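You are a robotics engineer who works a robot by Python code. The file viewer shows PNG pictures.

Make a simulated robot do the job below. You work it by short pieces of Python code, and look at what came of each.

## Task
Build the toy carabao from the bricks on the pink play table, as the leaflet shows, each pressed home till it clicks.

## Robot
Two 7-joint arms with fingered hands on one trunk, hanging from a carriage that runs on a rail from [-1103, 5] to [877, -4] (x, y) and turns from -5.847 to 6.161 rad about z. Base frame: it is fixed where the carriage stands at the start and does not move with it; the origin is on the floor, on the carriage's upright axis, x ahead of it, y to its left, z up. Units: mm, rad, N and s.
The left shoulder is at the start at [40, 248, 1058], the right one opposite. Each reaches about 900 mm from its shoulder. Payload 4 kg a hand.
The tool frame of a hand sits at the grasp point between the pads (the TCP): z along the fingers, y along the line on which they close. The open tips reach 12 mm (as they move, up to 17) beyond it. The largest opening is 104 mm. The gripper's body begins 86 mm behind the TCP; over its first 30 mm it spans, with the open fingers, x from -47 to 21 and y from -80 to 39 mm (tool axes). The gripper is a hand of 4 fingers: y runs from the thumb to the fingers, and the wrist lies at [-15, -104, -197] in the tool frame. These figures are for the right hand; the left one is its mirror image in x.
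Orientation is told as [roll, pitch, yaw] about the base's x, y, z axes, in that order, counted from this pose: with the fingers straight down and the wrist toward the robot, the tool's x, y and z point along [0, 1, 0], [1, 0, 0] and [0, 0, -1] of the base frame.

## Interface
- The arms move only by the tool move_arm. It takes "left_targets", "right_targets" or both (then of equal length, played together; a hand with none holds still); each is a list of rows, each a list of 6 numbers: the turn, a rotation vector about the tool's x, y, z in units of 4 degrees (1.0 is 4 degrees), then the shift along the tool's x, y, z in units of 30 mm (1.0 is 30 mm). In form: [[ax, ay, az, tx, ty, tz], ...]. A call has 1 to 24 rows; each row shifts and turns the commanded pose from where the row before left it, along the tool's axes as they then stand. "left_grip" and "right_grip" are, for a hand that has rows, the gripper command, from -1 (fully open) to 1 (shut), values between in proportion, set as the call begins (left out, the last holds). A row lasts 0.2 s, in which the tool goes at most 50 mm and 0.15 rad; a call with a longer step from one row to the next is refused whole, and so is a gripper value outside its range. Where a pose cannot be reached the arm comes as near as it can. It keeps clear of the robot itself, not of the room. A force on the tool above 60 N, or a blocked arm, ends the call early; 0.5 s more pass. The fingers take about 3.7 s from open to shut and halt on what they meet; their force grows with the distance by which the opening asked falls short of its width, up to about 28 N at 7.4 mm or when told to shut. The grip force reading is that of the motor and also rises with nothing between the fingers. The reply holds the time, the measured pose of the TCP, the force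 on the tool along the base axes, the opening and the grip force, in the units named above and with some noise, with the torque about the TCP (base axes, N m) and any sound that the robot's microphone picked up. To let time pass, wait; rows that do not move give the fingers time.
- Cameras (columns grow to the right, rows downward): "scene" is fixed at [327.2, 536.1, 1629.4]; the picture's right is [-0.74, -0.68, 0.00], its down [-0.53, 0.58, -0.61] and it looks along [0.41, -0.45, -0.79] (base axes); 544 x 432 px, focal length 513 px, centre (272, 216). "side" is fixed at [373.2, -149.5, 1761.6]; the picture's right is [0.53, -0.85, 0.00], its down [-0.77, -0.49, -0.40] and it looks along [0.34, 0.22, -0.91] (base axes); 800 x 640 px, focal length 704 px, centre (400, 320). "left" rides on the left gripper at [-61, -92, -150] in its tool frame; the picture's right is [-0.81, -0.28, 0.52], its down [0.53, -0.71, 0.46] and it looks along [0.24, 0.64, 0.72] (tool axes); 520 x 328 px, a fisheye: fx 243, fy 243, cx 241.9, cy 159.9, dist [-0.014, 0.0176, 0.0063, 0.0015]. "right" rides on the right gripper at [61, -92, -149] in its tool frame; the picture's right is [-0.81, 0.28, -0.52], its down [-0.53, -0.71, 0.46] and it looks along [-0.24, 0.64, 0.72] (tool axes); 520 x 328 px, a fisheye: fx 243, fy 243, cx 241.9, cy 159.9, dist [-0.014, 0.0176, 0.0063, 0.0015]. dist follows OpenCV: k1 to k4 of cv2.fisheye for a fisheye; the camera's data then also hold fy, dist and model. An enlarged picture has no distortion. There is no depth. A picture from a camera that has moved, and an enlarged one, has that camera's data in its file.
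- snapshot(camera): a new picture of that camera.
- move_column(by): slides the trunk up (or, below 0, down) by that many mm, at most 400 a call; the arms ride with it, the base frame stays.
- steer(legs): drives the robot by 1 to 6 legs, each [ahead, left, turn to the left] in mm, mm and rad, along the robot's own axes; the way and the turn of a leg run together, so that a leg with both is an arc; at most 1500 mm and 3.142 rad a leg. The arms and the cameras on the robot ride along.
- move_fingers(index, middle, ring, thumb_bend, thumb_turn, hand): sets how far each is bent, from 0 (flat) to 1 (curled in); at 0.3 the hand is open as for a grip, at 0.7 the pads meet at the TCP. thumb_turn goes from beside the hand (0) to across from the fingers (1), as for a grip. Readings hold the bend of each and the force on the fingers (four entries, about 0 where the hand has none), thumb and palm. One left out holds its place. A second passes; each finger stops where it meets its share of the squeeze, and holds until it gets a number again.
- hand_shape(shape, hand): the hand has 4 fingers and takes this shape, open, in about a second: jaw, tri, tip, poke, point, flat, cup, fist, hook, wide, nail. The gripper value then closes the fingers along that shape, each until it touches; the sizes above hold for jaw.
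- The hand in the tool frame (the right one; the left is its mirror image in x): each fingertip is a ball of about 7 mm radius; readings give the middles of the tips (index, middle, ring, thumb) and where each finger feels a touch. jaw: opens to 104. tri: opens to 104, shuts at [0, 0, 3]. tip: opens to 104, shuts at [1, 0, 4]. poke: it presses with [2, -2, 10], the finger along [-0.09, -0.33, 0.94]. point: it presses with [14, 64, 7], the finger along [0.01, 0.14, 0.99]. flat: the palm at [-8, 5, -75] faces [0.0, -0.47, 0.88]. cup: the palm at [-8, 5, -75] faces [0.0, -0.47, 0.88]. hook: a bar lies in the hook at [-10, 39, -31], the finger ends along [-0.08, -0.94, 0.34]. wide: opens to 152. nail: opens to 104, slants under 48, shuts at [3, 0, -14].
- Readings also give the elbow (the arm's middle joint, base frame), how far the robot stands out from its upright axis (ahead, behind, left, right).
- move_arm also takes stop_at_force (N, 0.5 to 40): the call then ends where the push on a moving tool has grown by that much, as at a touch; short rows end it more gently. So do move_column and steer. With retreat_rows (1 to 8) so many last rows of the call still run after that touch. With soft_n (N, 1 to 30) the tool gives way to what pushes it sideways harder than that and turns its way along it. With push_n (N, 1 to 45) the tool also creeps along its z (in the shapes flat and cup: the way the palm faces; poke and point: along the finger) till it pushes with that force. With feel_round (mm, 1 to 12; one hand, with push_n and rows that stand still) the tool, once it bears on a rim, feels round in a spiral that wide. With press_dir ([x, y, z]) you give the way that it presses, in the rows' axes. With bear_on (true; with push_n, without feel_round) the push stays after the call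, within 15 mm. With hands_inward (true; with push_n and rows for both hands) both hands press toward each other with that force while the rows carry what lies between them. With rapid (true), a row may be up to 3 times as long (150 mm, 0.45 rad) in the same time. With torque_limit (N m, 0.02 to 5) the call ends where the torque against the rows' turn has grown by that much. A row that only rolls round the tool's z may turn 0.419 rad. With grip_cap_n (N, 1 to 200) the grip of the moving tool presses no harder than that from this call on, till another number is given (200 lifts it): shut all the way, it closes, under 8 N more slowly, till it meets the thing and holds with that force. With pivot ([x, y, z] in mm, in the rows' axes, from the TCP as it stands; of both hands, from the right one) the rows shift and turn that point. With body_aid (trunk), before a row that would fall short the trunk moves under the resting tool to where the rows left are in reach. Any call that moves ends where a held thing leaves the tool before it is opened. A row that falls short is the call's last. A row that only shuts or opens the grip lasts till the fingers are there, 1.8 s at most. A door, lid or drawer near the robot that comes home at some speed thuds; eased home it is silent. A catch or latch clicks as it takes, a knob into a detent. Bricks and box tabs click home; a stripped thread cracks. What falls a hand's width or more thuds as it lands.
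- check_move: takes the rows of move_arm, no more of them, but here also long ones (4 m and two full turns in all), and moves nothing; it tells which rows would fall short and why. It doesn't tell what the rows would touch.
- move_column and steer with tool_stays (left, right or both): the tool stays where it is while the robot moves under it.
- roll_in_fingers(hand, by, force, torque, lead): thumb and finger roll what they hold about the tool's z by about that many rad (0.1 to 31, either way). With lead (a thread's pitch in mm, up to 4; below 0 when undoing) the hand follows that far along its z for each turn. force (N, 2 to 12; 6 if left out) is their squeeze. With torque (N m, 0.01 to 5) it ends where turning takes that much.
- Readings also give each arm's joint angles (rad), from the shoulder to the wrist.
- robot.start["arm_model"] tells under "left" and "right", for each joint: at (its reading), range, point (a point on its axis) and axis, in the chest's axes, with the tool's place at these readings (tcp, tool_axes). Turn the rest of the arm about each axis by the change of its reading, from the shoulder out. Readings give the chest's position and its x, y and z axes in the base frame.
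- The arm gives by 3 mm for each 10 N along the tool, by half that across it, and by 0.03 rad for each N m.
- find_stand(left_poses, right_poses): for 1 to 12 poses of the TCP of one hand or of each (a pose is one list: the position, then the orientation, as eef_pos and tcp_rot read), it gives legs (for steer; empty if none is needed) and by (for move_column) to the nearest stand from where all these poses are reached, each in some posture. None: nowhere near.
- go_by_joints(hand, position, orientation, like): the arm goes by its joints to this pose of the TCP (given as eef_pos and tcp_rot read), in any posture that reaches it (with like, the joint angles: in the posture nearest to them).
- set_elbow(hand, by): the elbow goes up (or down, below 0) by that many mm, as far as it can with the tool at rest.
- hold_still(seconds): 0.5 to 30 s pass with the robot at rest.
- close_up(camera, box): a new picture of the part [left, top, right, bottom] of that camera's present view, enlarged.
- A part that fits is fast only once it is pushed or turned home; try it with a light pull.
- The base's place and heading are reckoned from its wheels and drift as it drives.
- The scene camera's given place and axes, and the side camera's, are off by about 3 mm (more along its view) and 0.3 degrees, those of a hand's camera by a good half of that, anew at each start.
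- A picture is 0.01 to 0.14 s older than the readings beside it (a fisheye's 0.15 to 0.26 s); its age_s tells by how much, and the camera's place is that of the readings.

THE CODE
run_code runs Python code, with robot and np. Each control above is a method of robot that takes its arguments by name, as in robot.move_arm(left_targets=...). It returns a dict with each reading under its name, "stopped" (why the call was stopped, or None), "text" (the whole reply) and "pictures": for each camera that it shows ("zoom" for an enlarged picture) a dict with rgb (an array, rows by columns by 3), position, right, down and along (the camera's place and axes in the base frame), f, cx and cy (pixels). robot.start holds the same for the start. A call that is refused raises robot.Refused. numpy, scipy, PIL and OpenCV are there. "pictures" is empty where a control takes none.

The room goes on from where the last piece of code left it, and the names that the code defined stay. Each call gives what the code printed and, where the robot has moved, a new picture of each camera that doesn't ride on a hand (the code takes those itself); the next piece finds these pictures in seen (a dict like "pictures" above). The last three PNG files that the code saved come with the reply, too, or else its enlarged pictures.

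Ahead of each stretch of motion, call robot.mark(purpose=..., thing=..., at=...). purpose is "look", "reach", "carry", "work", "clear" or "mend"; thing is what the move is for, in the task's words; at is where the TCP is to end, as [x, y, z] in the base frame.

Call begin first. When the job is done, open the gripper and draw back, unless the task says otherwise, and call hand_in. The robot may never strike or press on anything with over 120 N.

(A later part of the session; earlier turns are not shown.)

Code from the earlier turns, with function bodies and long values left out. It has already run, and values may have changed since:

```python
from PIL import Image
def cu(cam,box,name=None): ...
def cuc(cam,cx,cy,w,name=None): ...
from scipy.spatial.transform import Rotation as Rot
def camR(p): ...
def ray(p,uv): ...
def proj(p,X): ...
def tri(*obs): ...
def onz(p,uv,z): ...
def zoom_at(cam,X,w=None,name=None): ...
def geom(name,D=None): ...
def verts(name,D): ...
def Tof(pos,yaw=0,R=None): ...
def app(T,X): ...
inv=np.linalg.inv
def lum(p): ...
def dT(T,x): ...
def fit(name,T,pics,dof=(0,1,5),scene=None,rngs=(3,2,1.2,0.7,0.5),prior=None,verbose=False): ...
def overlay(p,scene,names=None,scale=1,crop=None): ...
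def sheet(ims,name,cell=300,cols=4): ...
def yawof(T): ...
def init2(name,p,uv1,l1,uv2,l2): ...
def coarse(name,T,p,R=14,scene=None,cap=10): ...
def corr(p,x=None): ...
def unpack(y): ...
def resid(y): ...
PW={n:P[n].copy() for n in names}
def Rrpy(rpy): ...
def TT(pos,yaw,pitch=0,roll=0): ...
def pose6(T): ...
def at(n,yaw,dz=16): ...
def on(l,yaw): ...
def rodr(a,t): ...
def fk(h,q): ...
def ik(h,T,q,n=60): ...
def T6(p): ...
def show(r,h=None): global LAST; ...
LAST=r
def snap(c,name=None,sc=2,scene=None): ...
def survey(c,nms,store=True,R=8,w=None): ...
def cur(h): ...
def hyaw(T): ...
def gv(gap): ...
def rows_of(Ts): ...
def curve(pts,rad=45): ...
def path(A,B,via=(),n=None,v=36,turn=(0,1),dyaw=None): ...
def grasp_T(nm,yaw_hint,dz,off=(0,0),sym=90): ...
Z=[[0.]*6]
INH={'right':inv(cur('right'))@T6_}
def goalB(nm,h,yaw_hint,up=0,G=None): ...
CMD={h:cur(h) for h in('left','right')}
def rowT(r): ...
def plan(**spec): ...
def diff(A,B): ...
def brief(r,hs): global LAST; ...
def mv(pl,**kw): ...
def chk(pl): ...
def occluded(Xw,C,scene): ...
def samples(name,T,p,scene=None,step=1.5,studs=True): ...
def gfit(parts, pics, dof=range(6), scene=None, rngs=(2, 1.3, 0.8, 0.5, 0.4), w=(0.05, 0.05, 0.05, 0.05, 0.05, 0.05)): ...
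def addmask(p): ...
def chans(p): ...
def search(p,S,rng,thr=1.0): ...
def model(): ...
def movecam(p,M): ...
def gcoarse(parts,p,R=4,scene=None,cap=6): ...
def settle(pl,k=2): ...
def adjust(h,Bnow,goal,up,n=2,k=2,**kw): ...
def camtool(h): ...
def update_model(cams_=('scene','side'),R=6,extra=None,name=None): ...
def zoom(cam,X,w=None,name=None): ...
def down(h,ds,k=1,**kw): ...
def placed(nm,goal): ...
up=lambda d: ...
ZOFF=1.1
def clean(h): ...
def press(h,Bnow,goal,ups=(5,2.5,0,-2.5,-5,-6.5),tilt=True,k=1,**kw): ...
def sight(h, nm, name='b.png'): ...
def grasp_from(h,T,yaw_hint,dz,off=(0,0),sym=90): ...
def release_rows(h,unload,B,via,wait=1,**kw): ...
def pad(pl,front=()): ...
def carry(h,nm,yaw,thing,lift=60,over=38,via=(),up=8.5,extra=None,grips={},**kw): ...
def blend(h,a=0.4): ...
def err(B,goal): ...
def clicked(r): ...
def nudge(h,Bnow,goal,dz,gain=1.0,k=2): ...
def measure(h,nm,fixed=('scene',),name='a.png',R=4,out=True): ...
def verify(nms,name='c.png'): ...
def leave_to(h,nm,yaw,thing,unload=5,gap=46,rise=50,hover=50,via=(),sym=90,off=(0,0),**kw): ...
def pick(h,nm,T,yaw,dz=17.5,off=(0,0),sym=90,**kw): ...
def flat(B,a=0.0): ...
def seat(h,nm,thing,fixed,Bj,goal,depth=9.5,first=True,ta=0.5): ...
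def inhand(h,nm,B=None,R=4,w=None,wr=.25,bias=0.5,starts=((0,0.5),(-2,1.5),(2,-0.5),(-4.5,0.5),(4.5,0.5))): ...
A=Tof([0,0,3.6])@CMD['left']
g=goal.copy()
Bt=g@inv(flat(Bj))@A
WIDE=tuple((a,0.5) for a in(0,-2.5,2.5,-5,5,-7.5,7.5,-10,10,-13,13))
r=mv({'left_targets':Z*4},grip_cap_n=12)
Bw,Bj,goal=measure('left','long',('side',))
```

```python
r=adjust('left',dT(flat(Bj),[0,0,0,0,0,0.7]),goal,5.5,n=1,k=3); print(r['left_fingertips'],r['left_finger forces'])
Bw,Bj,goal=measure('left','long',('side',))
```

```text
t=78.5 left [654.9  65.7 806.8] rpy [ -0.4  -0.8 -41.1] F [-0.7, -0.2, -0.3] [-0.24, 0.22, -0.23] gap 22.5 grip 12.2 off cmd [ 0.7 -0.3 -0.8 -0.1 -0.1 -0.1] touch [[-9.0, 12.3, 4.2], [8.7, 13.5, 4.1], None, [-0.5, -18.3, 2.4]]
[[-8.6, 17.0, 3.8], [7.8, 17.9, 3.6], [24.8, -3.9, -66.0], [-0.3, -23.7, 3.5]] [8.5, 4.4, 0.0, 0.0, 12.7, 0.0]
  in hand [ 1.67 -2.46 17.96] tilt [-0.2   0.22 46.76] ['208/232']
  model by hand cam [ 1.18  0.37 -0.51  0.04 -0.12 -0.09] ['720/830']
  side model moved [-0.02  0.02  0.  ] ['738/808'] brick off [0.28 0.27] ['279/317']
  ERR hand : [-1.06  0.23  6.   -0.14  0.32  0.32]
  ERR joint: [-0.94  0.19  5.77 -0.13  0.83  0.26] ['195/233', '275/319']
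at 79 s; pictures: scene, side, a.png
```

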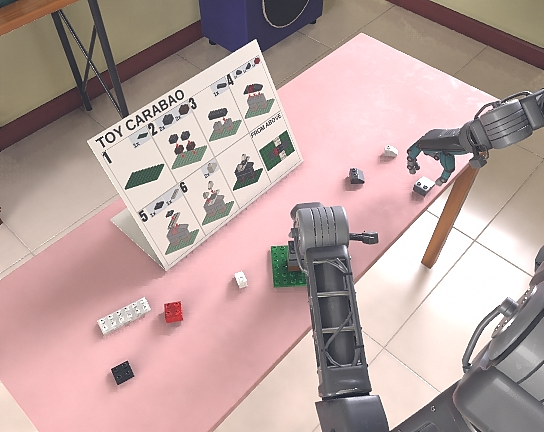

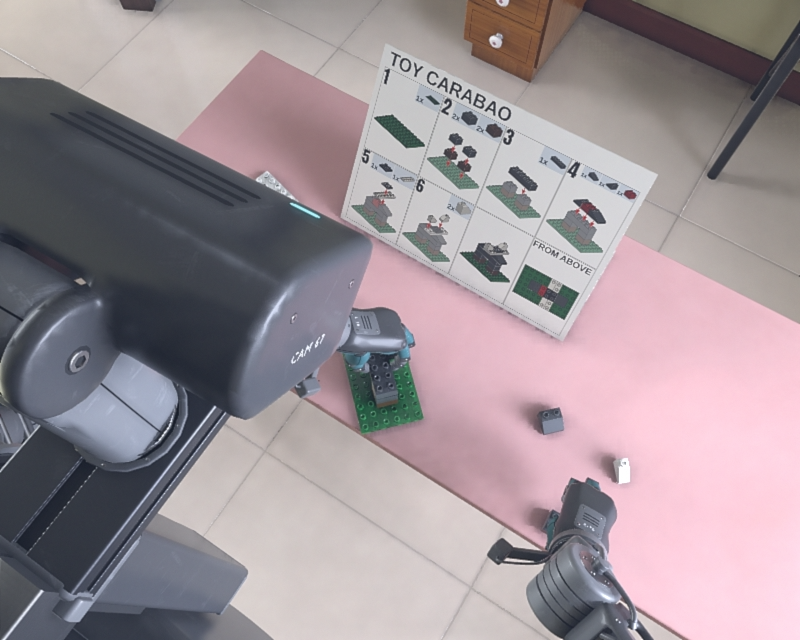

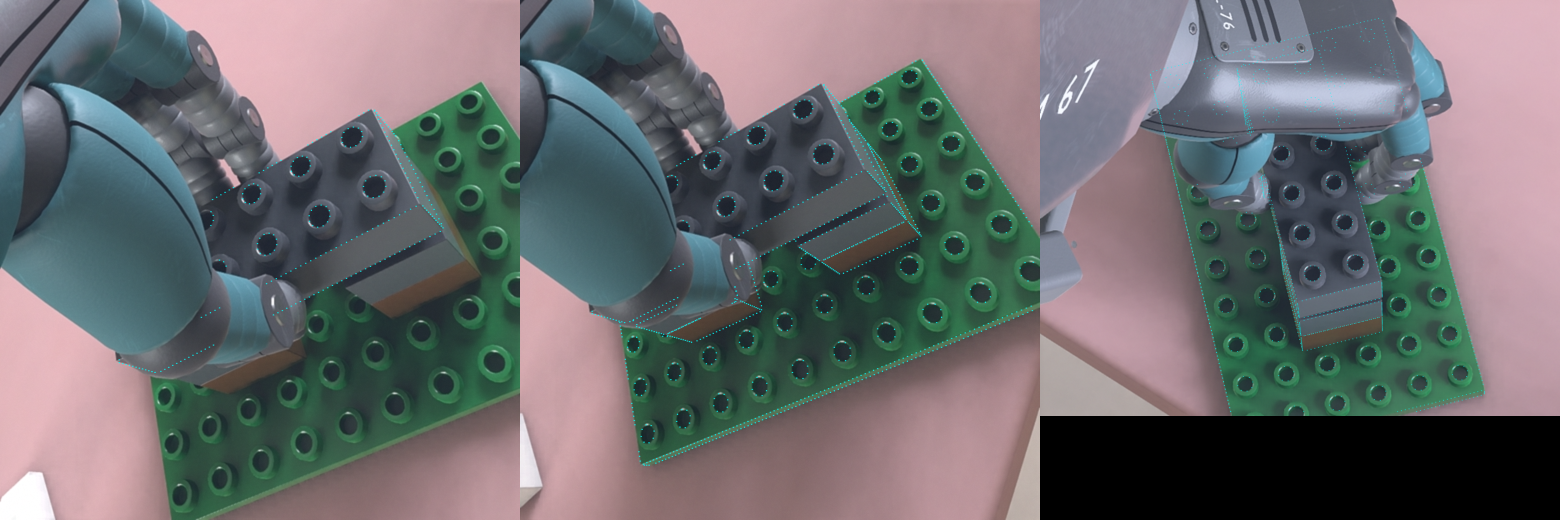

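```python
robot.mark(purpose='work',thing='dark grey 2x6 brick, body',at=(cur('left')[:3,3]-[0,0,6]).tolist())
press('left',flat(Bj),goal,ups=(5,3,0.5),k=2)
Bw,Bj,goal=measure('left','long',('side',))
```

```text
t=79.6 left [656.3  66.2 805.5] rpy [ -0.4  -0.8 -41.1] F [0.7, 0.8, 3.5] [-0.61, 0.49, 4.05] gap 22.7 grip 12.0 off cmd [ 1.3 -0.4  3.2 -0.1 -0.1  0.2] touch [[-9.0, 11.5, 3.7], [8.6, 12.3, 4.6], None, [0.1, -19.1, 3.0]]
   fingers [8.6, 4.7, 0.0, 0.1, 14.2, 0.1] torque [0.02, 0.02, 0.01]
  in hand [ 1.93 -2.57 17.52] tilt [ 0.05 -0.37 46.59] ['212/232']
  model by hand cam [ 1.88  0.53  0.77  0.05 -0.04  0.03] ['699/823']
  side model moved [0.32 0.45 0.03] ['743/804'] brick off [ 0.14 -0.02] ['272/320']
  ERR hand : [-0.12  0.11  3.85  0.05 -0.31  0.04]
  ERR joint: [ 0.02 -0.    3.53  0.11 -0.22  0.06] ['210/234', '273/321']
at 80 s; pictures: scene, side, a.png
```

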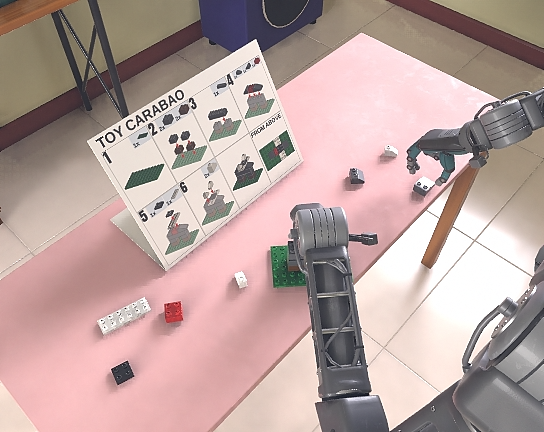

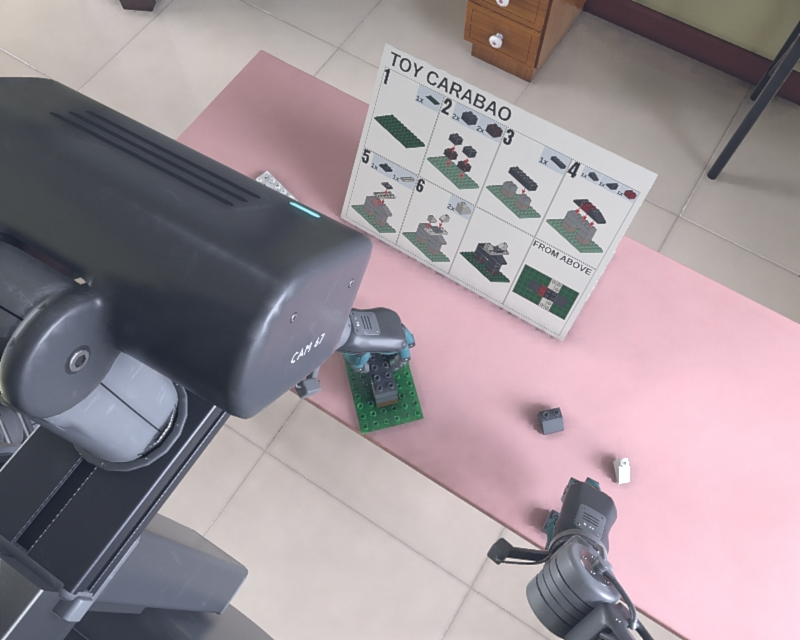

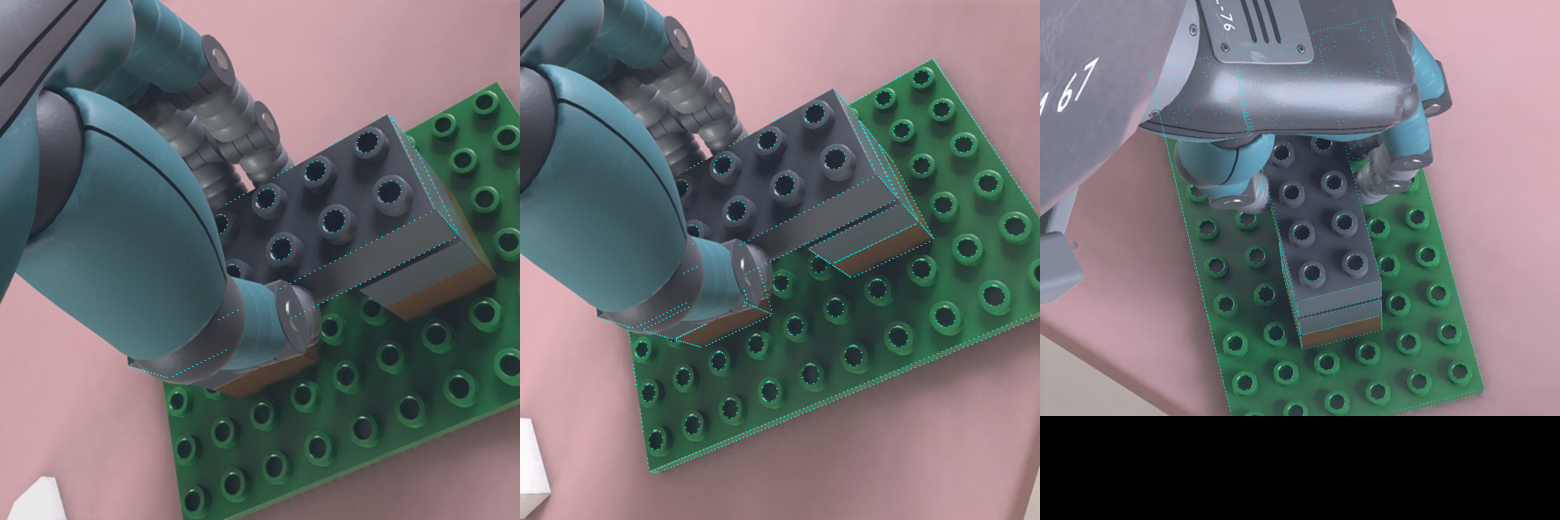

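```python
def down(h,ds,k=1,back=0.12,**kw):
    y=CMD[h][:3,1].copy(); y[2]=0
    Ts=[CMD[h]]+[Tof(np.array([0,0,-d])-y*back*d)@CMD[h] for d in ds]
    r=mv(settle({h+'_targets':rows_of(Ts)},k),**kw); print('   fingers',r[h+'_finger forces'],'torque',r[h+'_wrist_torque']); return r
r=down('left',[1,4,7,10,12.5],grip_cap_n=26)
Bw,Bj,goal=measure('left','long',('side',))
```

```text
t=81.0 left [656.   66.9 800.4] rpy [ -0.5  -1.2 -41.2] F [-4.4, 1.7, 21.7]  gap 19.6 grip 25.7 off cmd [ 2.2 -0.7 10.6 -0.4 -0.4  0.1] touch [[-9.8, 11.7, 4.3], [9.3, 12.0, 2.6], None, [0.1, -20.6, 3.3]]
   >> None ['heard: click']
   fingers [15.7, 12.0, 0.0, 0.1, 31.2, 0.0] torque [0.1, 0.16, 0.07]
  in hand [ 1.8  -3.03 16.26] tilt [-0.52 -0.35 46.65] ['189/216']
  model by hand cam [ 0.87  0.89  0.23 -0.03 -0.05  0.01] ['672/797']
  side model moved [ 0.05 -0.09  0.02] ['711/776'] brick off [0.19 0.11] ['268/312']
  ERR hand : [-0.13  0.04  0.53 -0.46 -0.33  0.08]
  ERR joint: [ 0.01 -0.21  0.24 -0.79 -0.12  0.02] ['181/219', '247/315']
at 81 s; pictures: scene, side, a.png
```

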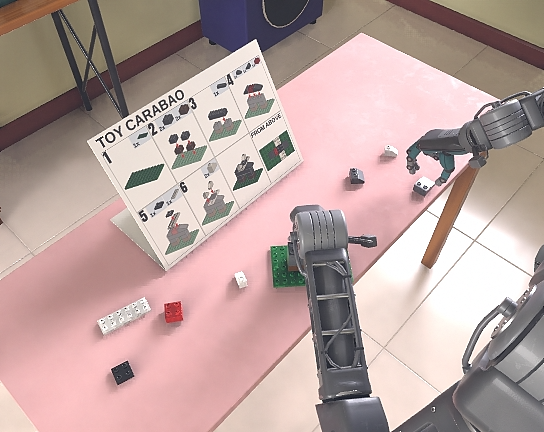

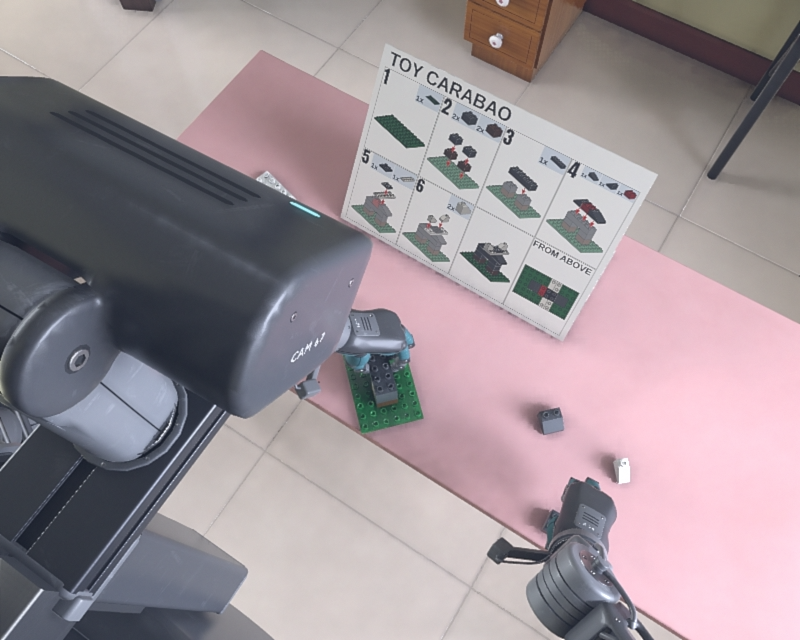

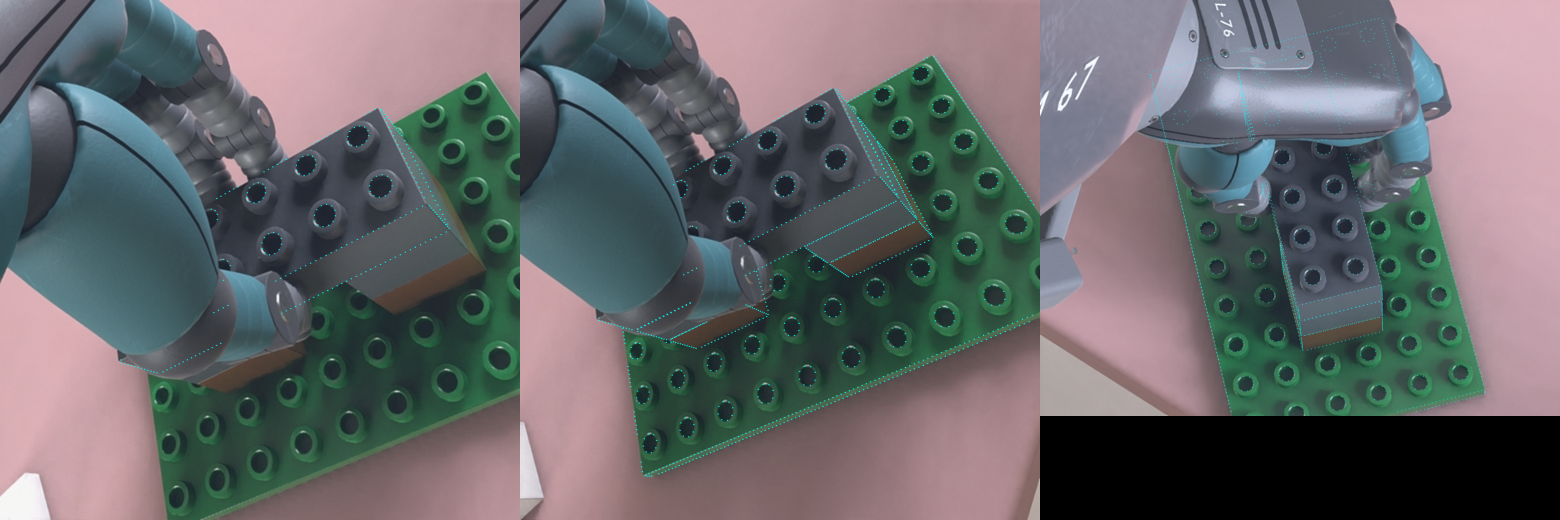

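```python
placed('long',goal)
def ikchk(h,Ts,label=''):
    C=inv(Tof(LAST['chest position'])); q=np.array(LAST[h+'_joint angles']); A=CMD[h]; out=[]
    for T in Ts:
        mm=9;ee=0
        for S in path(A,T,n=10)[1:]:
            q,e,m_=ik(h,C@S,q,25); mm=min(mm,m_); ee=max(ee,e)
        out.append('%.2f/%.2f%s'%(m_,mm,'' if ee<0.01 else ' X')); A=T
    print(label,h,out)
def onT(l,yaw,dz=17): return TT(app(PW['green'],l)+[0,0,dz],yaw)
ikchk('right',[onT([31,0,64],136.6),grasp_T('slope2',135,17,sym=180),onT([-28,0,64],136.6),grasp_T('wsR',127,17,sym=180),onT([8,-36,90],46.6)])
ikchk('left',[grasp_T('white',-105,10),onT([16,0,83],-43.4,10),grasp_T('black',-106,10),onT([16,0,90],-133.4,10),grasp_T('wsL',-116,17,sym=180),onT([8,36,90],-133.4)])
ikchk('left',[grasp_T('white',-15,10),onT([16,0,83],46.6,10),grasp_T('black',-16,10),onT([16,0,90],46.6,10),grasp_T('wsL',64,17,sym=180),onT([8,36,90],46.6)])
Tg=sight('right','slope3'); GR=grasp_from('right',Tg,2,16,off=(-9,0),sym=180)
TL=grasp_T('red',-36.5,50)
pl_=pad({'left_targets':release_rows('left',10,TL,[CMD['left'][:3,3]+[0,0,55],TL[:3,3]+[-5,-15,40]]),'right_targets':rows_of(path(CMD['right'],GR,n=5))})
if chk(pl_):
    robot.mark(purpose='reach',thing='long grey slope (right), red brick (left)',at=GR[:3,3].tolist())
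    mv(settle(pl_),left_grip=gv(46)); blend('left')
    verify(['long'])
    Image.fromarray(zoom('right',app(PW['green'],[0,0,45]),80)['rgb']).save('a.png')
```

```text
right ['0.48/0.24', '0.50/0.50', '0.65/0.51', '0.49/0.49', '0.67/0.55']
 left ['0.30/0.00 X', '0.00/0.00 X', '0.00/0.00 X', '0.00/0.00 X', '0.00/0.00 X', '0.00/0.00 X']
 left ['1.19/0.52', '0.24/0.24', '1.09/0.29', '0.23/0.23', '0.34/0.23', '0.24/0.24']
sight slope3 [ 0.08  0.38  0.85  0.    0.   -0.06] ['159/165']
t=84.6 left [775.  332.1 787.8] rpy [  0.1   0.  -36.6] F [-0.6, -0.9, 0.6] [0.64, 0.11, -0.81] gap 47.7 grip 0.3 off cmd [ 1.3  0.8 -0.7  0.1 -0.1 -0. ] touch 
t=84.6 right [ 600.  -259.6  755.5] rpy [-0.2  0.3  1.9] F [0.4, 1.4, -0.6] [0.34, 0.05, 0.42] gap 46.0 grip 0.2 off cmd [ 1.1  0.7  0.2 -0.2  0.3  0.3] touch 
model moved [-2.18  1.54 -0.43] ['1271/1481', '1479/1575']
verify long [ 0.   -0.06  0.1  -0.3  -0.04 -0.05] ['369/402', '389/420']
at 85 s; pictures: scene, side, b.png, c.png, a.png
```

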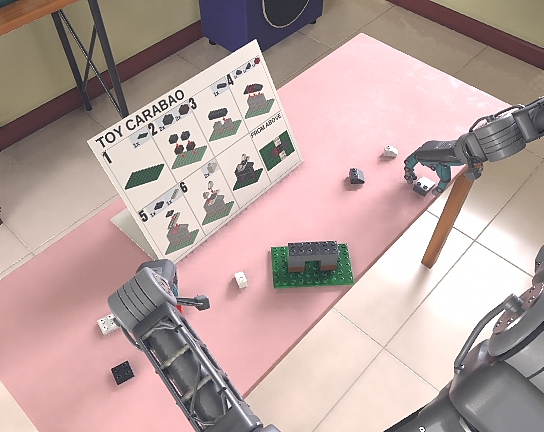

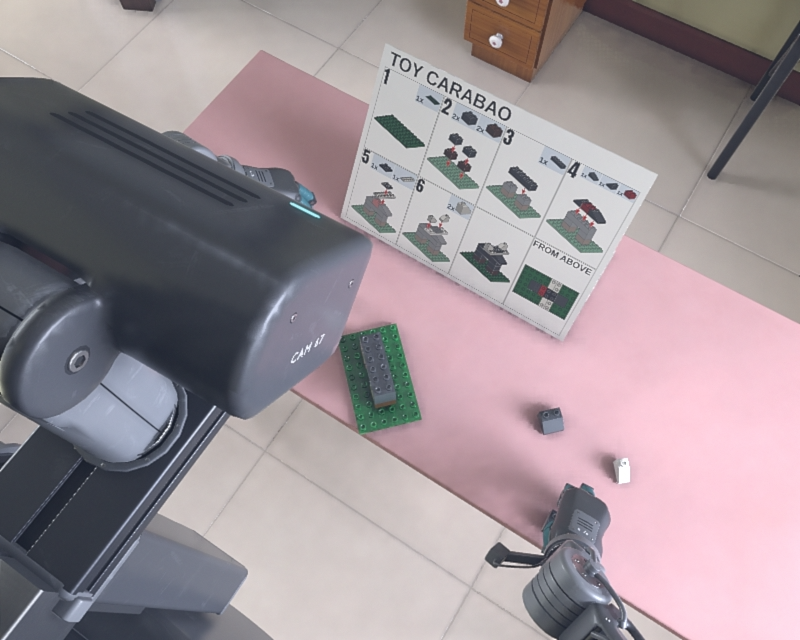

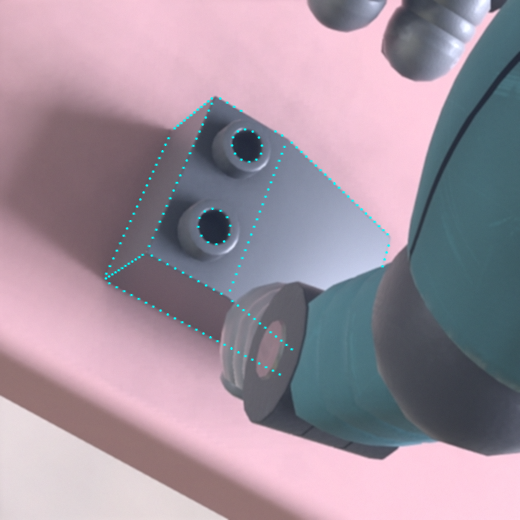

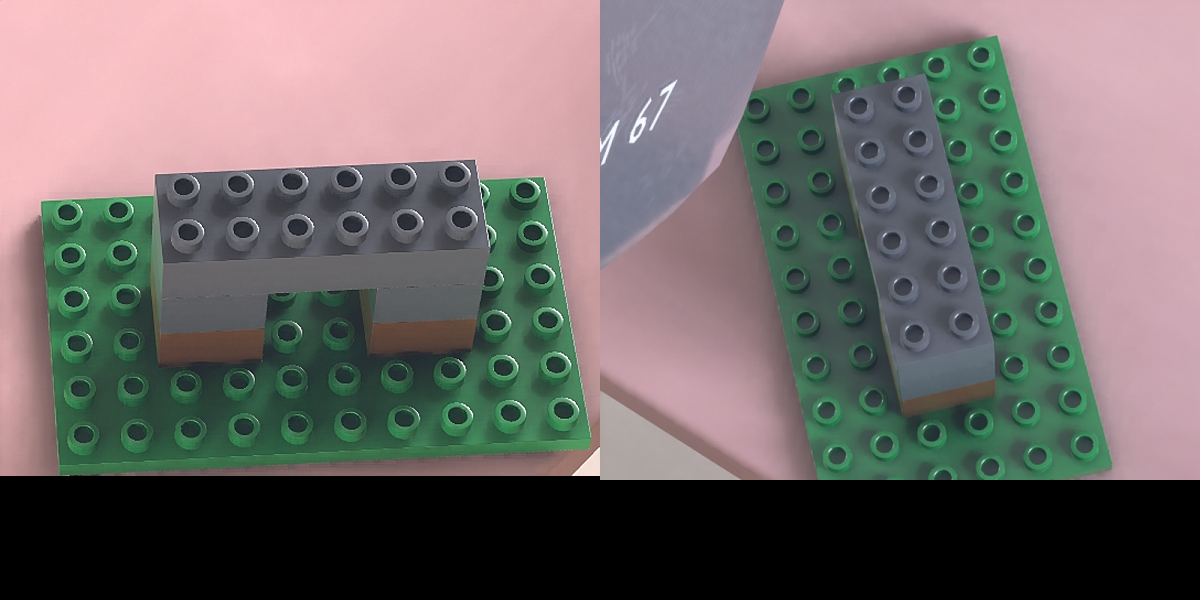

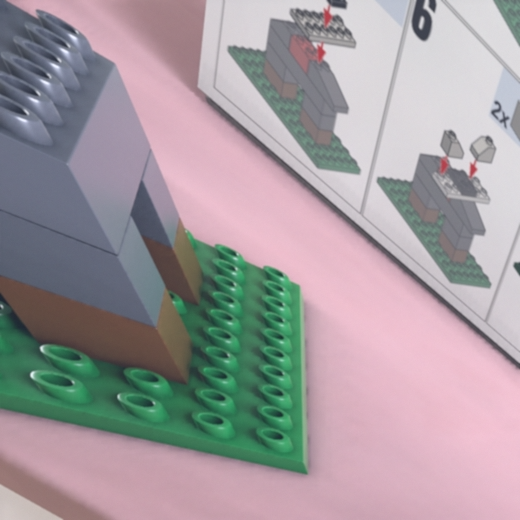

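```python
r=mv({'right_targets':Z},right_grip=1,grip_cap_n=13); print(r['right_finger forces']); blend('right')
B,pb=inhand('right','slope3',B=Tg); Image.fromarray(overlay(pb,{'slope3':B})).save('b.png')
def path(A,B,via=(),n=None,v=36,turn=(0,1),dyaw=None,lin=0.6):
    C,s=curve([A[:3,3],*via,B[:3,3]]); L=s[-1]
    if dyaw is None: dyaw=(hyaw(B)-hyaw(A)+180)%360-180
    Rz=lambda a:Rot.from_euler('z',a,degrees=True).as_matrix()
    rest=Rot.from_matrix((Rz(dyaw)@A[:3,:3]).T@B[:3,:3]).as_rotvec()
    def mk(n):
        t=np.linspace(0,1,n+1); u=0.35*t+0.65*(3*t*t-2*t**3); w=np.clip((t-turn[0])/(turn[1]-turn[0]),0,1); w=lin*w+(1-lin)*(3*w*w-2*w**3)
        return [Tof([np.interp(ui*L,s,C[:,k]) for k in range(3)],R=Rz(dyaw*wi)@A[:3,:3]@Rot.from_rotvec(rest*wi).as_matrix()) for ui,wi in zip(u,w)]
    if n: return mk(n)
    for n in range(2,80):
        Ts=mk(n); r=np.array(rows_of(Ts))
        if np.linalg.norm(r[:,3:],axis=1).max()*30<v and np.radians(np.linalg.norm(r[:,:3],axis=1).max()*4)<0.145: return Ts
def carry(h,nm,yaw,thing,lift=60,over=38,via=(),up=10,extra=None,grips={},side=(0,0),turn=(0.1,0.95),**kw):
    B=Tof(PW['green'][:3,:3]@[*side,0])@goalB(nm,h,yaw,up+ZOFF)@inv(clean(h))
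    spec={h:dict(B=B,via=[CMD[h][:3,3]+[0,0,lift],*via,B[:3,3]+[0,0,over]],turn=turn,**kw)}; spec.update(extra or {})
    pl=plan(**spec); n=len(pl[h+'_targets'])
    if n>22: pl=plan(**{k:{**v,'v':48} for k,v in spec.items()}); n=len(pl[h+'_targets'])
    assert chk(pl)
    robot.mark(purpose='carry',thing=thing,at=(B[:3,3]-[0,0,up]).tolist())
    r=mv(settle(pl,min(2,24-n)),**grips); blend(h); return r
if 20<r['right_finger_gap']<31:
    carry('right','slope3',136,'long grey slope, head',lift=115,over=30,up=11,turn=(0.06,0.97),lin=0.8)
    Bw,Bj,goal=measure('right','slope3',('scene','side'))
```

```text
t=86.3 right [ 600.2 -259.8  755.8] rpy [-0.2  0.3  1.9] F [-0.6, 0.7, 0.4] [0.1, 0.01, 0.08] gap 27.0 grip 13.1 off cmd [ 1.3  0.5  0.5 -0.2  0.3  0.3] touch [[9.3, 15.0, 3.6], [-9.4, 14.8, 3.5], None, [-0.1, -17.0, 3.1]]
[6.0, 5.3, 0.0, 0.1, 11.3, 0.0]
  in hand [-8.21 -0.42 15.96] tilt [ -0.84  -0.02 -87.55] ['125/130']
t=90.9 right [674.9  94.2 831. ] rpy [  0.3  -0.1 135.4] F [0.1, 0.6, -0.6] [-0.25, 0.47, -0.03] gap 27.3 grip 13.0 off cmd [ 1.1  0.4  0.5 -0.2  0.3 -0.2] touch [[9.4, 14.3, 4.0], [-9.3, 15.5, 2.7], None, [-0.6, -16.8, 3.2]]
  in hand [-8.47 -1.01 16.11] tilt [ 0.01  0.67 46.2 ] ['130/136']
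  model by hand cam [ 1.15  1.48  0.35  0.01 -0.19 -0.24] ['738/944']
  scene model moved [ 0.01 -0.   -0.  ] ['1173/1323'] brick off [ 0.41 -0.29] ['55/71']
  side model moved [-0.05 -0.03 -0.02] ['1072/1166'] brick off [0.19 0.13] ['125/169']
  ERR hand : [-0.53 -1.23 11.88  0.14  0.81  0.3 ]
  ERR joint: [-0.44 -1.27 12.23  0.41  0.54  0.38] ['124/139', '55/74', '139/171']
at 91 s; pictures: scene, side, b.png, a.png
```

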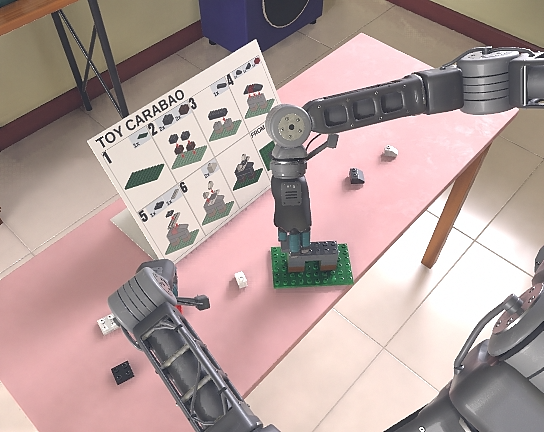

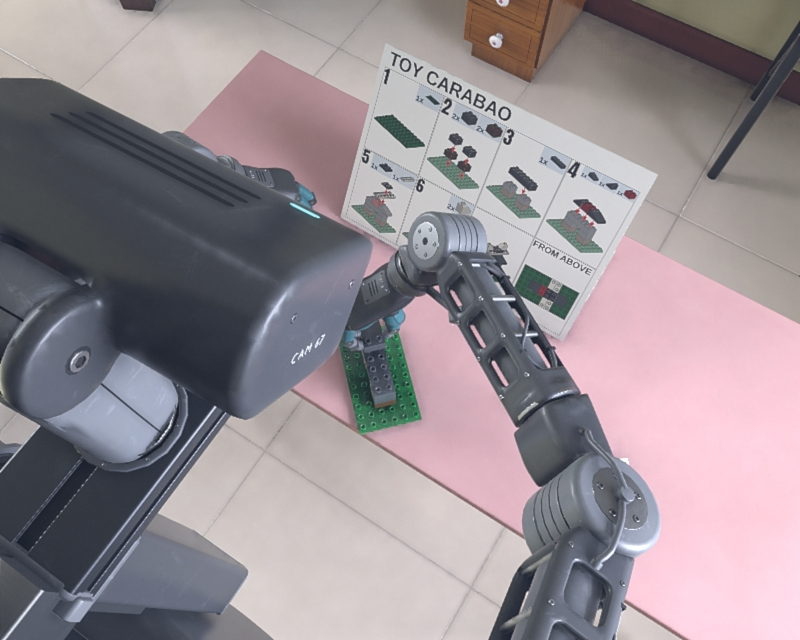

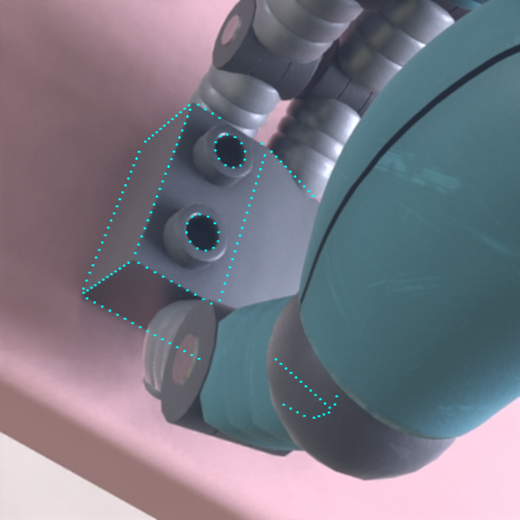

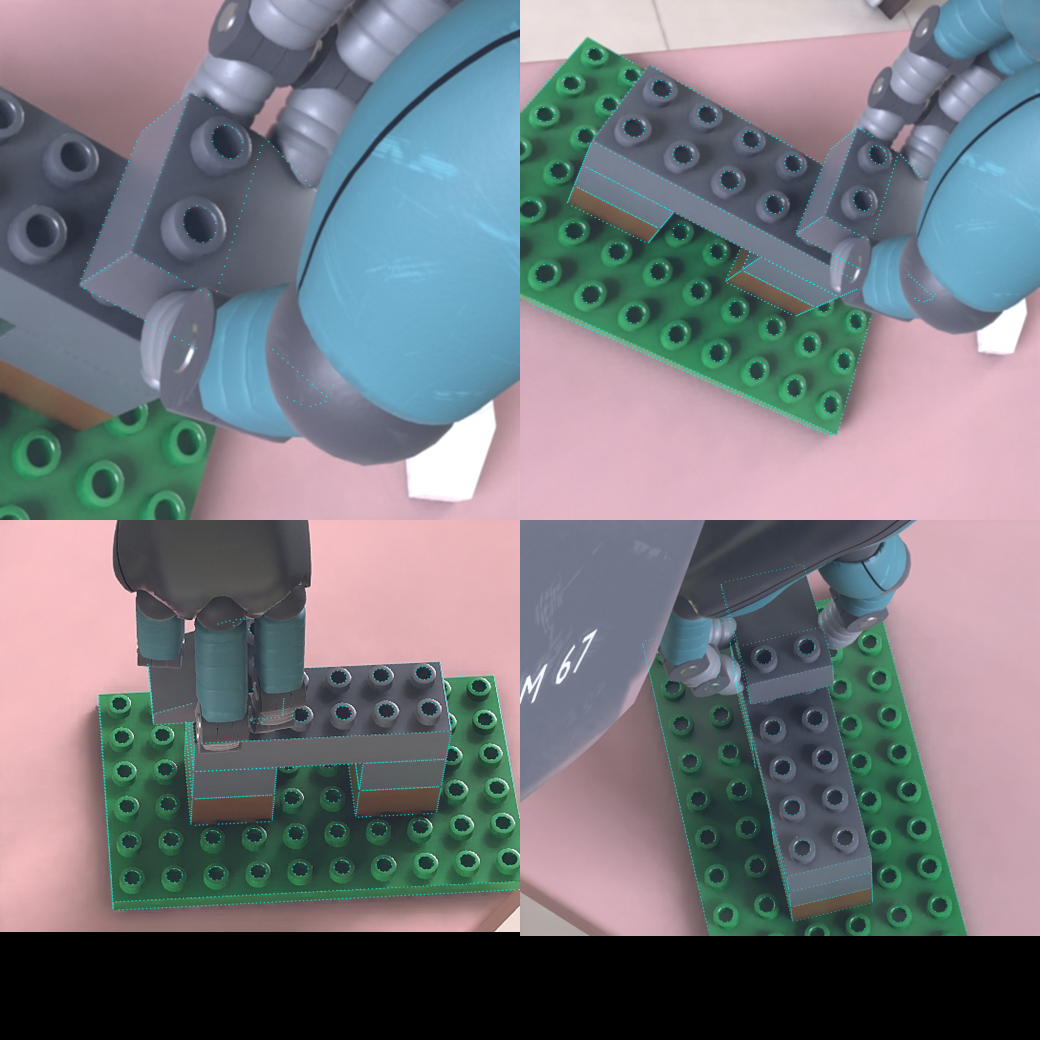

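```python
def seat(h,nm,thing,fixed,Bj,goal,depth=9.5,first=True,ta=0.5,cap=22,tol=0.7):
    if first:
        adjust(h,flat(Bj,ta),goal,6.3,n=1)
        Bw,Bj,goal=measure(h,nm,fixed); e=err(Bj,goal)
        if np.hypot(*e[:2])>2 or abs(e[5])>2.5: return False,Bj,goal
    robot.mark(purpose='work',thing=thing,at=(cur(h)[:3,3]-[0,0,6]).tolist())
    press(h,flat(Bj),goal,ups=(5,3,1),k=2)
    Bw,Bj,goal=measure(h,nm,fixed); e=err(Bj,goal); ok=False
    if np.hypot(*e[:2])<tol and abs(e[5])<1.5:
        r=down(h,[depth*0.2,depth*0.55,depth*0.85,depth],grip_cap_n=cap); ok=clicked(r)
        Bw,Bj,goal=measure(h,nm,fixed)
    return ok,Bj,goal
ok,Bj,goal=seat('right','slope3','long grey slope, head',('side',),Bj,goal,depth=9.5); print(ok)
```

```text
t=91.7 right [674.4  95.1 824.9] rpy [ -0.2   0.  135.3] F [0.4, 0.0, -0.5] [-0.45, -0.03, -0.33] gap 27.3 grip 13.0 off cmd [ 0.9 -0.1  0.1  0.1  0.2  0.1] touch [[8.4, 14.6, 4.1], [-8.7, 15.2, 3.6], None, [-0.2, -17.5, 2.7]]
  in hand [-8.55 -0.74 16.42] tilt [ 0.02  0.23 46.22] ['130/138']
  model by hand cam [ 0.85  1.69  1.79  0.02 -0.17 -0.17] ['726/910']
  side model moved [-0.05 -0.03 -0.02] ['1066/1154'] brick off [ 0.5  -0.24] ['130/161']
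  ERR hand : [ 0.01 -0.36  4.11  0.13  0.36  0.25]
  ERR joint: [-0.12 -0.83  4.95  0.04  0.22  0.38] ['119/145', '127/161']
t=92.7 right [673.3  95.8 821.6] rpy [ -0.2   0.1 134.9] F [-0.2, -0.4, 5.1] [-0.64, -0.63, 5.5] gap 26.6 grip 12.9 off cmd [ 0.3 -0.1  0.8  0.1  0.1  0. ] touch [[9.2, 14.2, 4.3], [-8.8, 15.1, 3.5], None, [-0.1, -17.2, 3.1]]
   fingers [6.8, 5.6, 0.1, 0.1, 12.5, 0.1] torque [-0.02, -0.01, 0.05]
  in hand [-8.   -1.   15.86] tilt [ 0.37  0.7  45.44] ['126/135']
  model by hand cam [-0.16  1.38  0.27 -0.02 -0.19 -0.28] ['718/908']
  side model moved [-0.58 -0.03 -0.15] ['1055/1145'] brick off [ 0.11 -0.09] ['140/167']
  ERR hand : [ 0.16  0.11  2.92  0.52  0.82 -0.39]
  ERR joint: [ 0.15 -0.01  3.12  0.41  0.78 -0.16] ['126/145', '140/168']
t=93.9 right [674.2  94.9 818.1] rpy [ -0.3  -0.1 134.9] F [-2.9, -2.8, 16.5]  gap 25.3 grip 22.0 off cmd [ 0.4 -0.2  6.8  0.2  0.1  0. ] touch [[9.0, 14.5, 3.9], [-8.2, 14.9, 2.9], None, [0.7, -17.0, 2.9]]
   >> None ['heard: click']
   fingers [12.2, 11.0, 0.0, 0.1, 23.5, 0.1] torque [-0.01, 0.03, 0.06]
  in hand [-8.12  0.55 16.09] tilt [ 0.34  0.32 45.56] ['137/145']
  model by hand cam [ 0.53  0.9   0.94  0.06 -0.09 -0.17] ['729/884']
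  side model moved [0.06 0.02 0.02] ['1000/1078'] brick off [ 0.86 -0.73] ['112/144']
  ERR hand : [ 0.59  1.03 -1.46  0.37  0.42 -0.25]
  ERR joint: [ 0.25  0.08 -0.06  0.24  0.17 -0.49] ['124/138', '114/156']
True
at 94 s; pictures: scene, side, a.png
```

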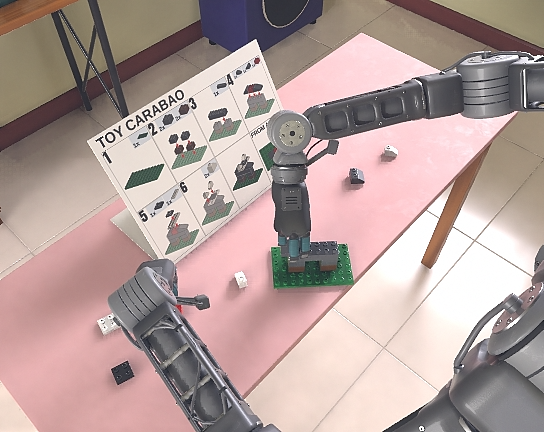

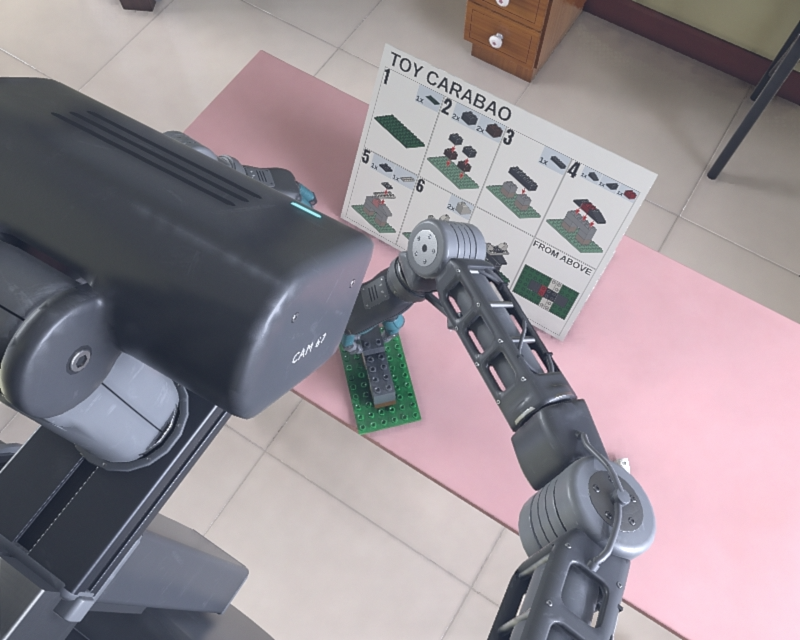

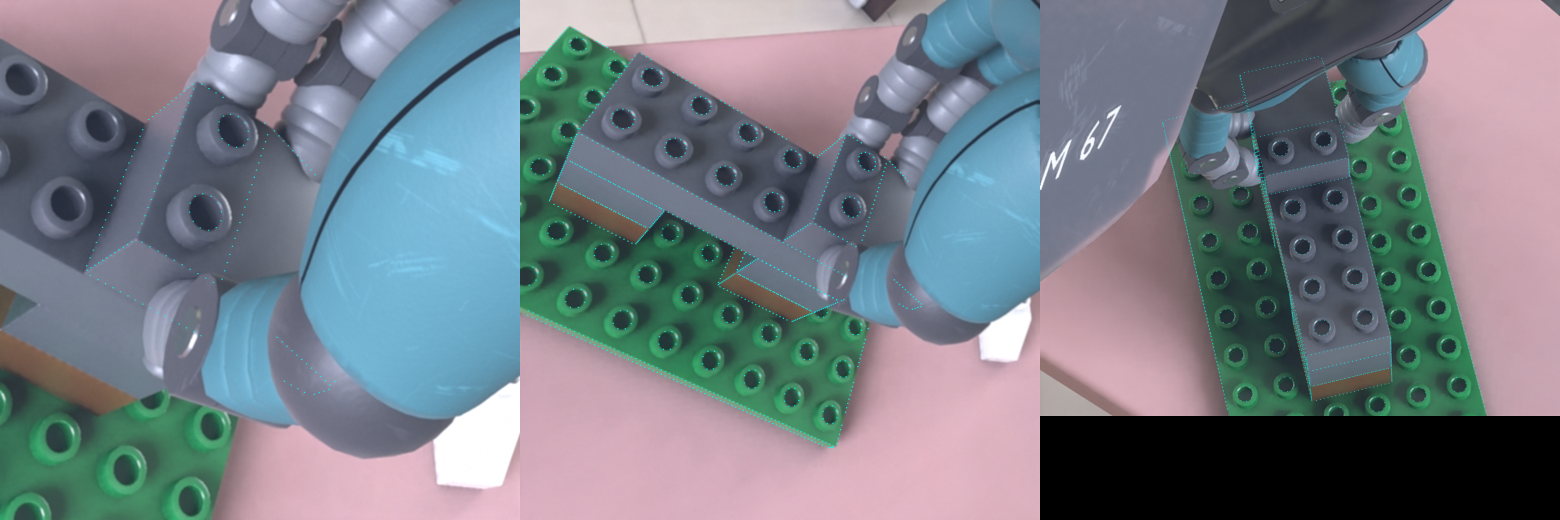

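```python
placed('slope3',goal)
def release_rows(h,unload,B,via,wait=0,**kw):
    y=CMD[h][:3,1].copy(); y[2]=0
    d=np.array([0,0,unload])+y*0.2*unload
    A0=Tof(d*0.4)@CMD[h]; A=Tof(d)@CMD[h]
    via=[np.array(via[0])+y*0.2*unload]+list(via[1:])
    return rows_of([CMD[h],A0,A])+Z*wait+rows_of(path(A,B,via=via,**kw))
Tg=sight('left','red'); GL=grasp_from('left',Tg,-36,17.5)
TR=grasp_T('slope2',135,50,off=(-4,0),sym=180)
pl_=pad({'right_targets':release_rows('right',6.5,TR,[CMD['right'][:3,3]+[0,0,52],[715,-90,855],TR[:3,3]+[0,0,45]]),'left_targets':rows_of(path(CMD['left'],GL,n=5))})
if chk(pl_):
    robot.mark(purpose='reach',thing='red 2x2 brick (left), short grey slope (right)',at=GL[:3,3].tolist())
    mv(pl_,right_grip=gv(44)); blend('right')
    r=mv({'left_targets':Z},left_grip=1,grip_cap_n=13); print(r['left_finger forces']); blend('left')
    verify(['slope3'])
    B,pb=inhand('left','red',B=Tg); Image.fromarray(overlay(pb,{'red':B})).save('b.png')
```

```text
sight red [ 1.04  1.13 -1.    0.    0.    0.03] ['173/178']
t=97.5 left [774.2 330.8 754.9] rpy [  0.1   0.  -36.6] F [-0.7, -0.6, -1.0]  gap 47.7 grip 0.0 off cmd [ 0.5 -2.2 -1.5  0.1 -0.1 -0.1] touch 
t=97.5 right [ 730.3 -181.3  787.4] rpy [  0.   -0.1 135.3] F [-0.2, 0.1, -0.3]  gap 45.6 grip 0.0 off cmd [-1.6  0.5 -1.1  0.1  0.1 -0.1] touch 
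t=99.2 left [774.2 330.8 754.9] rpy [  0.1   0.  -36.6] F [0.6, -1.0, 0.5] [-0.29, 0.02, 0.14] gap 27.3 grip 13.2 off cmd [ 0.5 -2.2 -1.5  0.1 -0.1 -0.1] touch [[-9.1, 15.9, 4.2], [8.2, 14.2, 3.6], None, [0.1, -17.0, 3.2]]
[6.5, 5.5, 0.1, 0.0, 12.1, 0.1]
model moved [-0.8   0.28  0.23] ['1252/1518', '1495/1646']
verify slope3 [ 0.14 -0.1  -0.21  0.69 -0.16 -0.39] ['185/204', '175/205']
  in hand [ 0.19  0.44 15.79] tilt [ 0.42 -0.15 53.88] ['133/137']
at 99 s; pictures: scene, side, c.png, b.png
```

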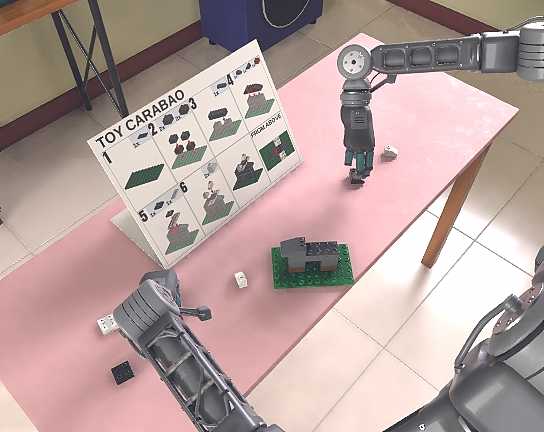

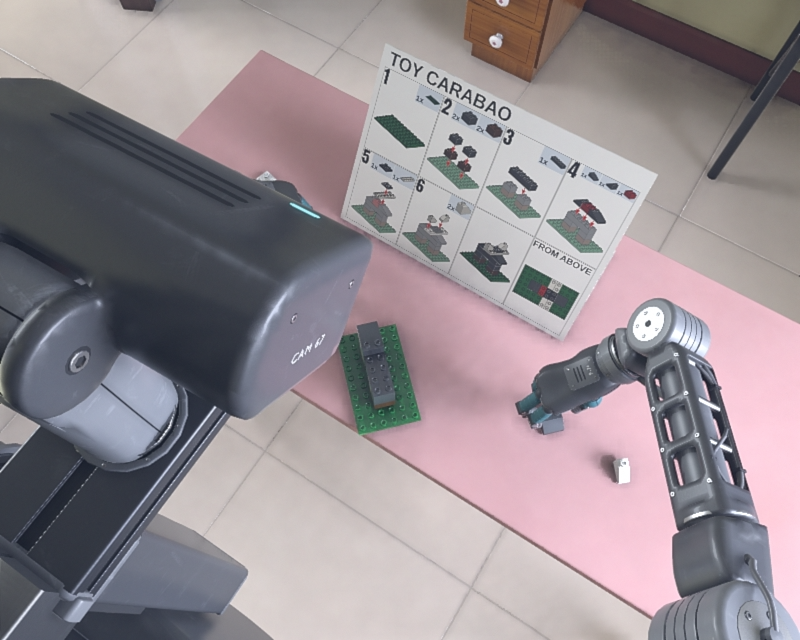

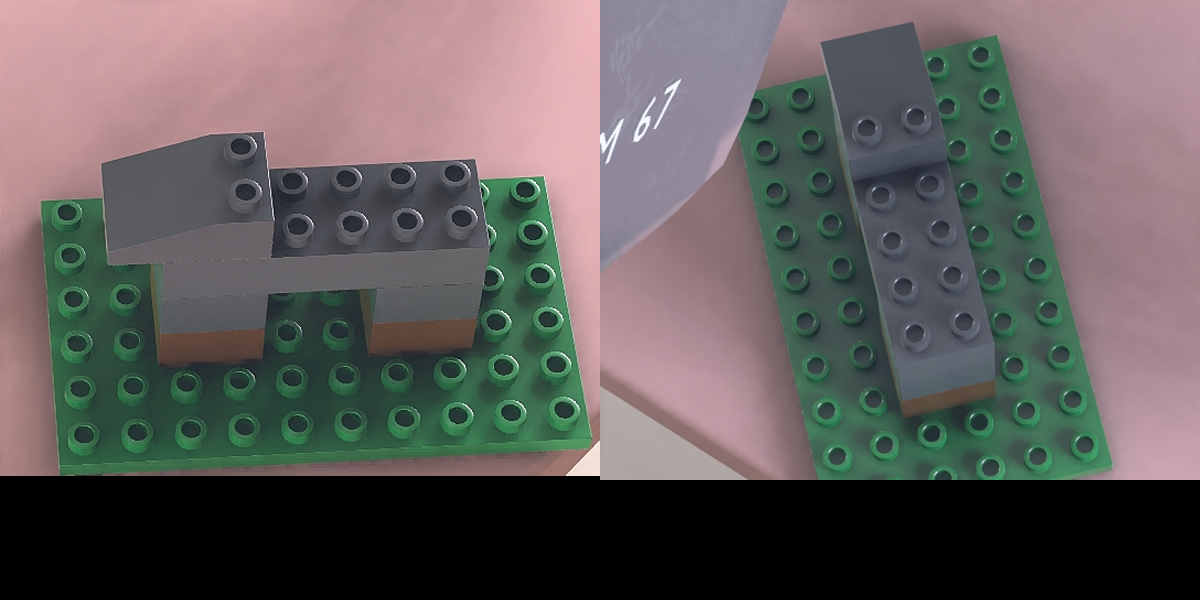

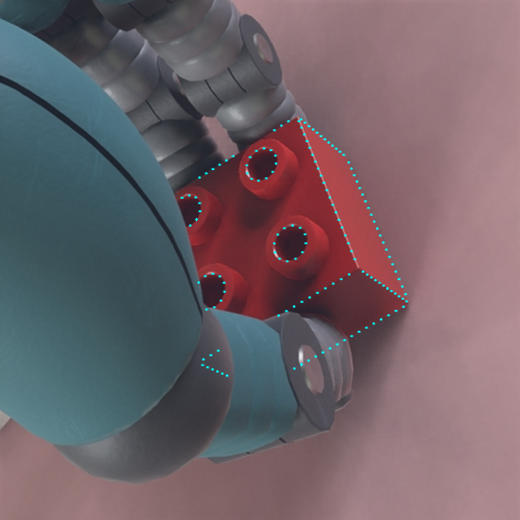

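```python
carry('left','red',-43,'red 2x2 brick',lift=125,over=58,up=12,side=(-4.5,0))
Bw,Bj,goal=measure('left','red',('side',))
```

```text
t=103.2 left [647.6  68.4 831. ] rpy [  0.2  -0.2 -44.1] F [0.0, 0.0, 0.8] [-0.18, -0.11, 0.07] gap 27.2 grip 13.6 off cmd [ 0.3  0.7 -0.4  0.  -0.2  0.1] touch [[-9.1, 14.6, 4.0], [8.8, 15.4, 2.1], None, [-0.8, -17.3, 2.9]]
  in hand [-0.05  0.07 15.65] tilt [ 0.41 -0.16 45.19] ['127/137']
  model by hand cam [ 1.8   0.41  0.12  0.11 -0.02  0.03] ['928/1151']
  side model moved [-0.03 -0.02 -0.03] ['862/1004'] brick off [ 0.22 -0.09] ['150/174']
  ERR hand : [-5.39  1.74 12.73  0.34 -0.07 -1.05]
  ERR joint: [-5.19  1.49 12.32  0.38 -0.07 -1.19] ['126/138', '151/174']
at 103 s; pictures: scene, side, a.png
```

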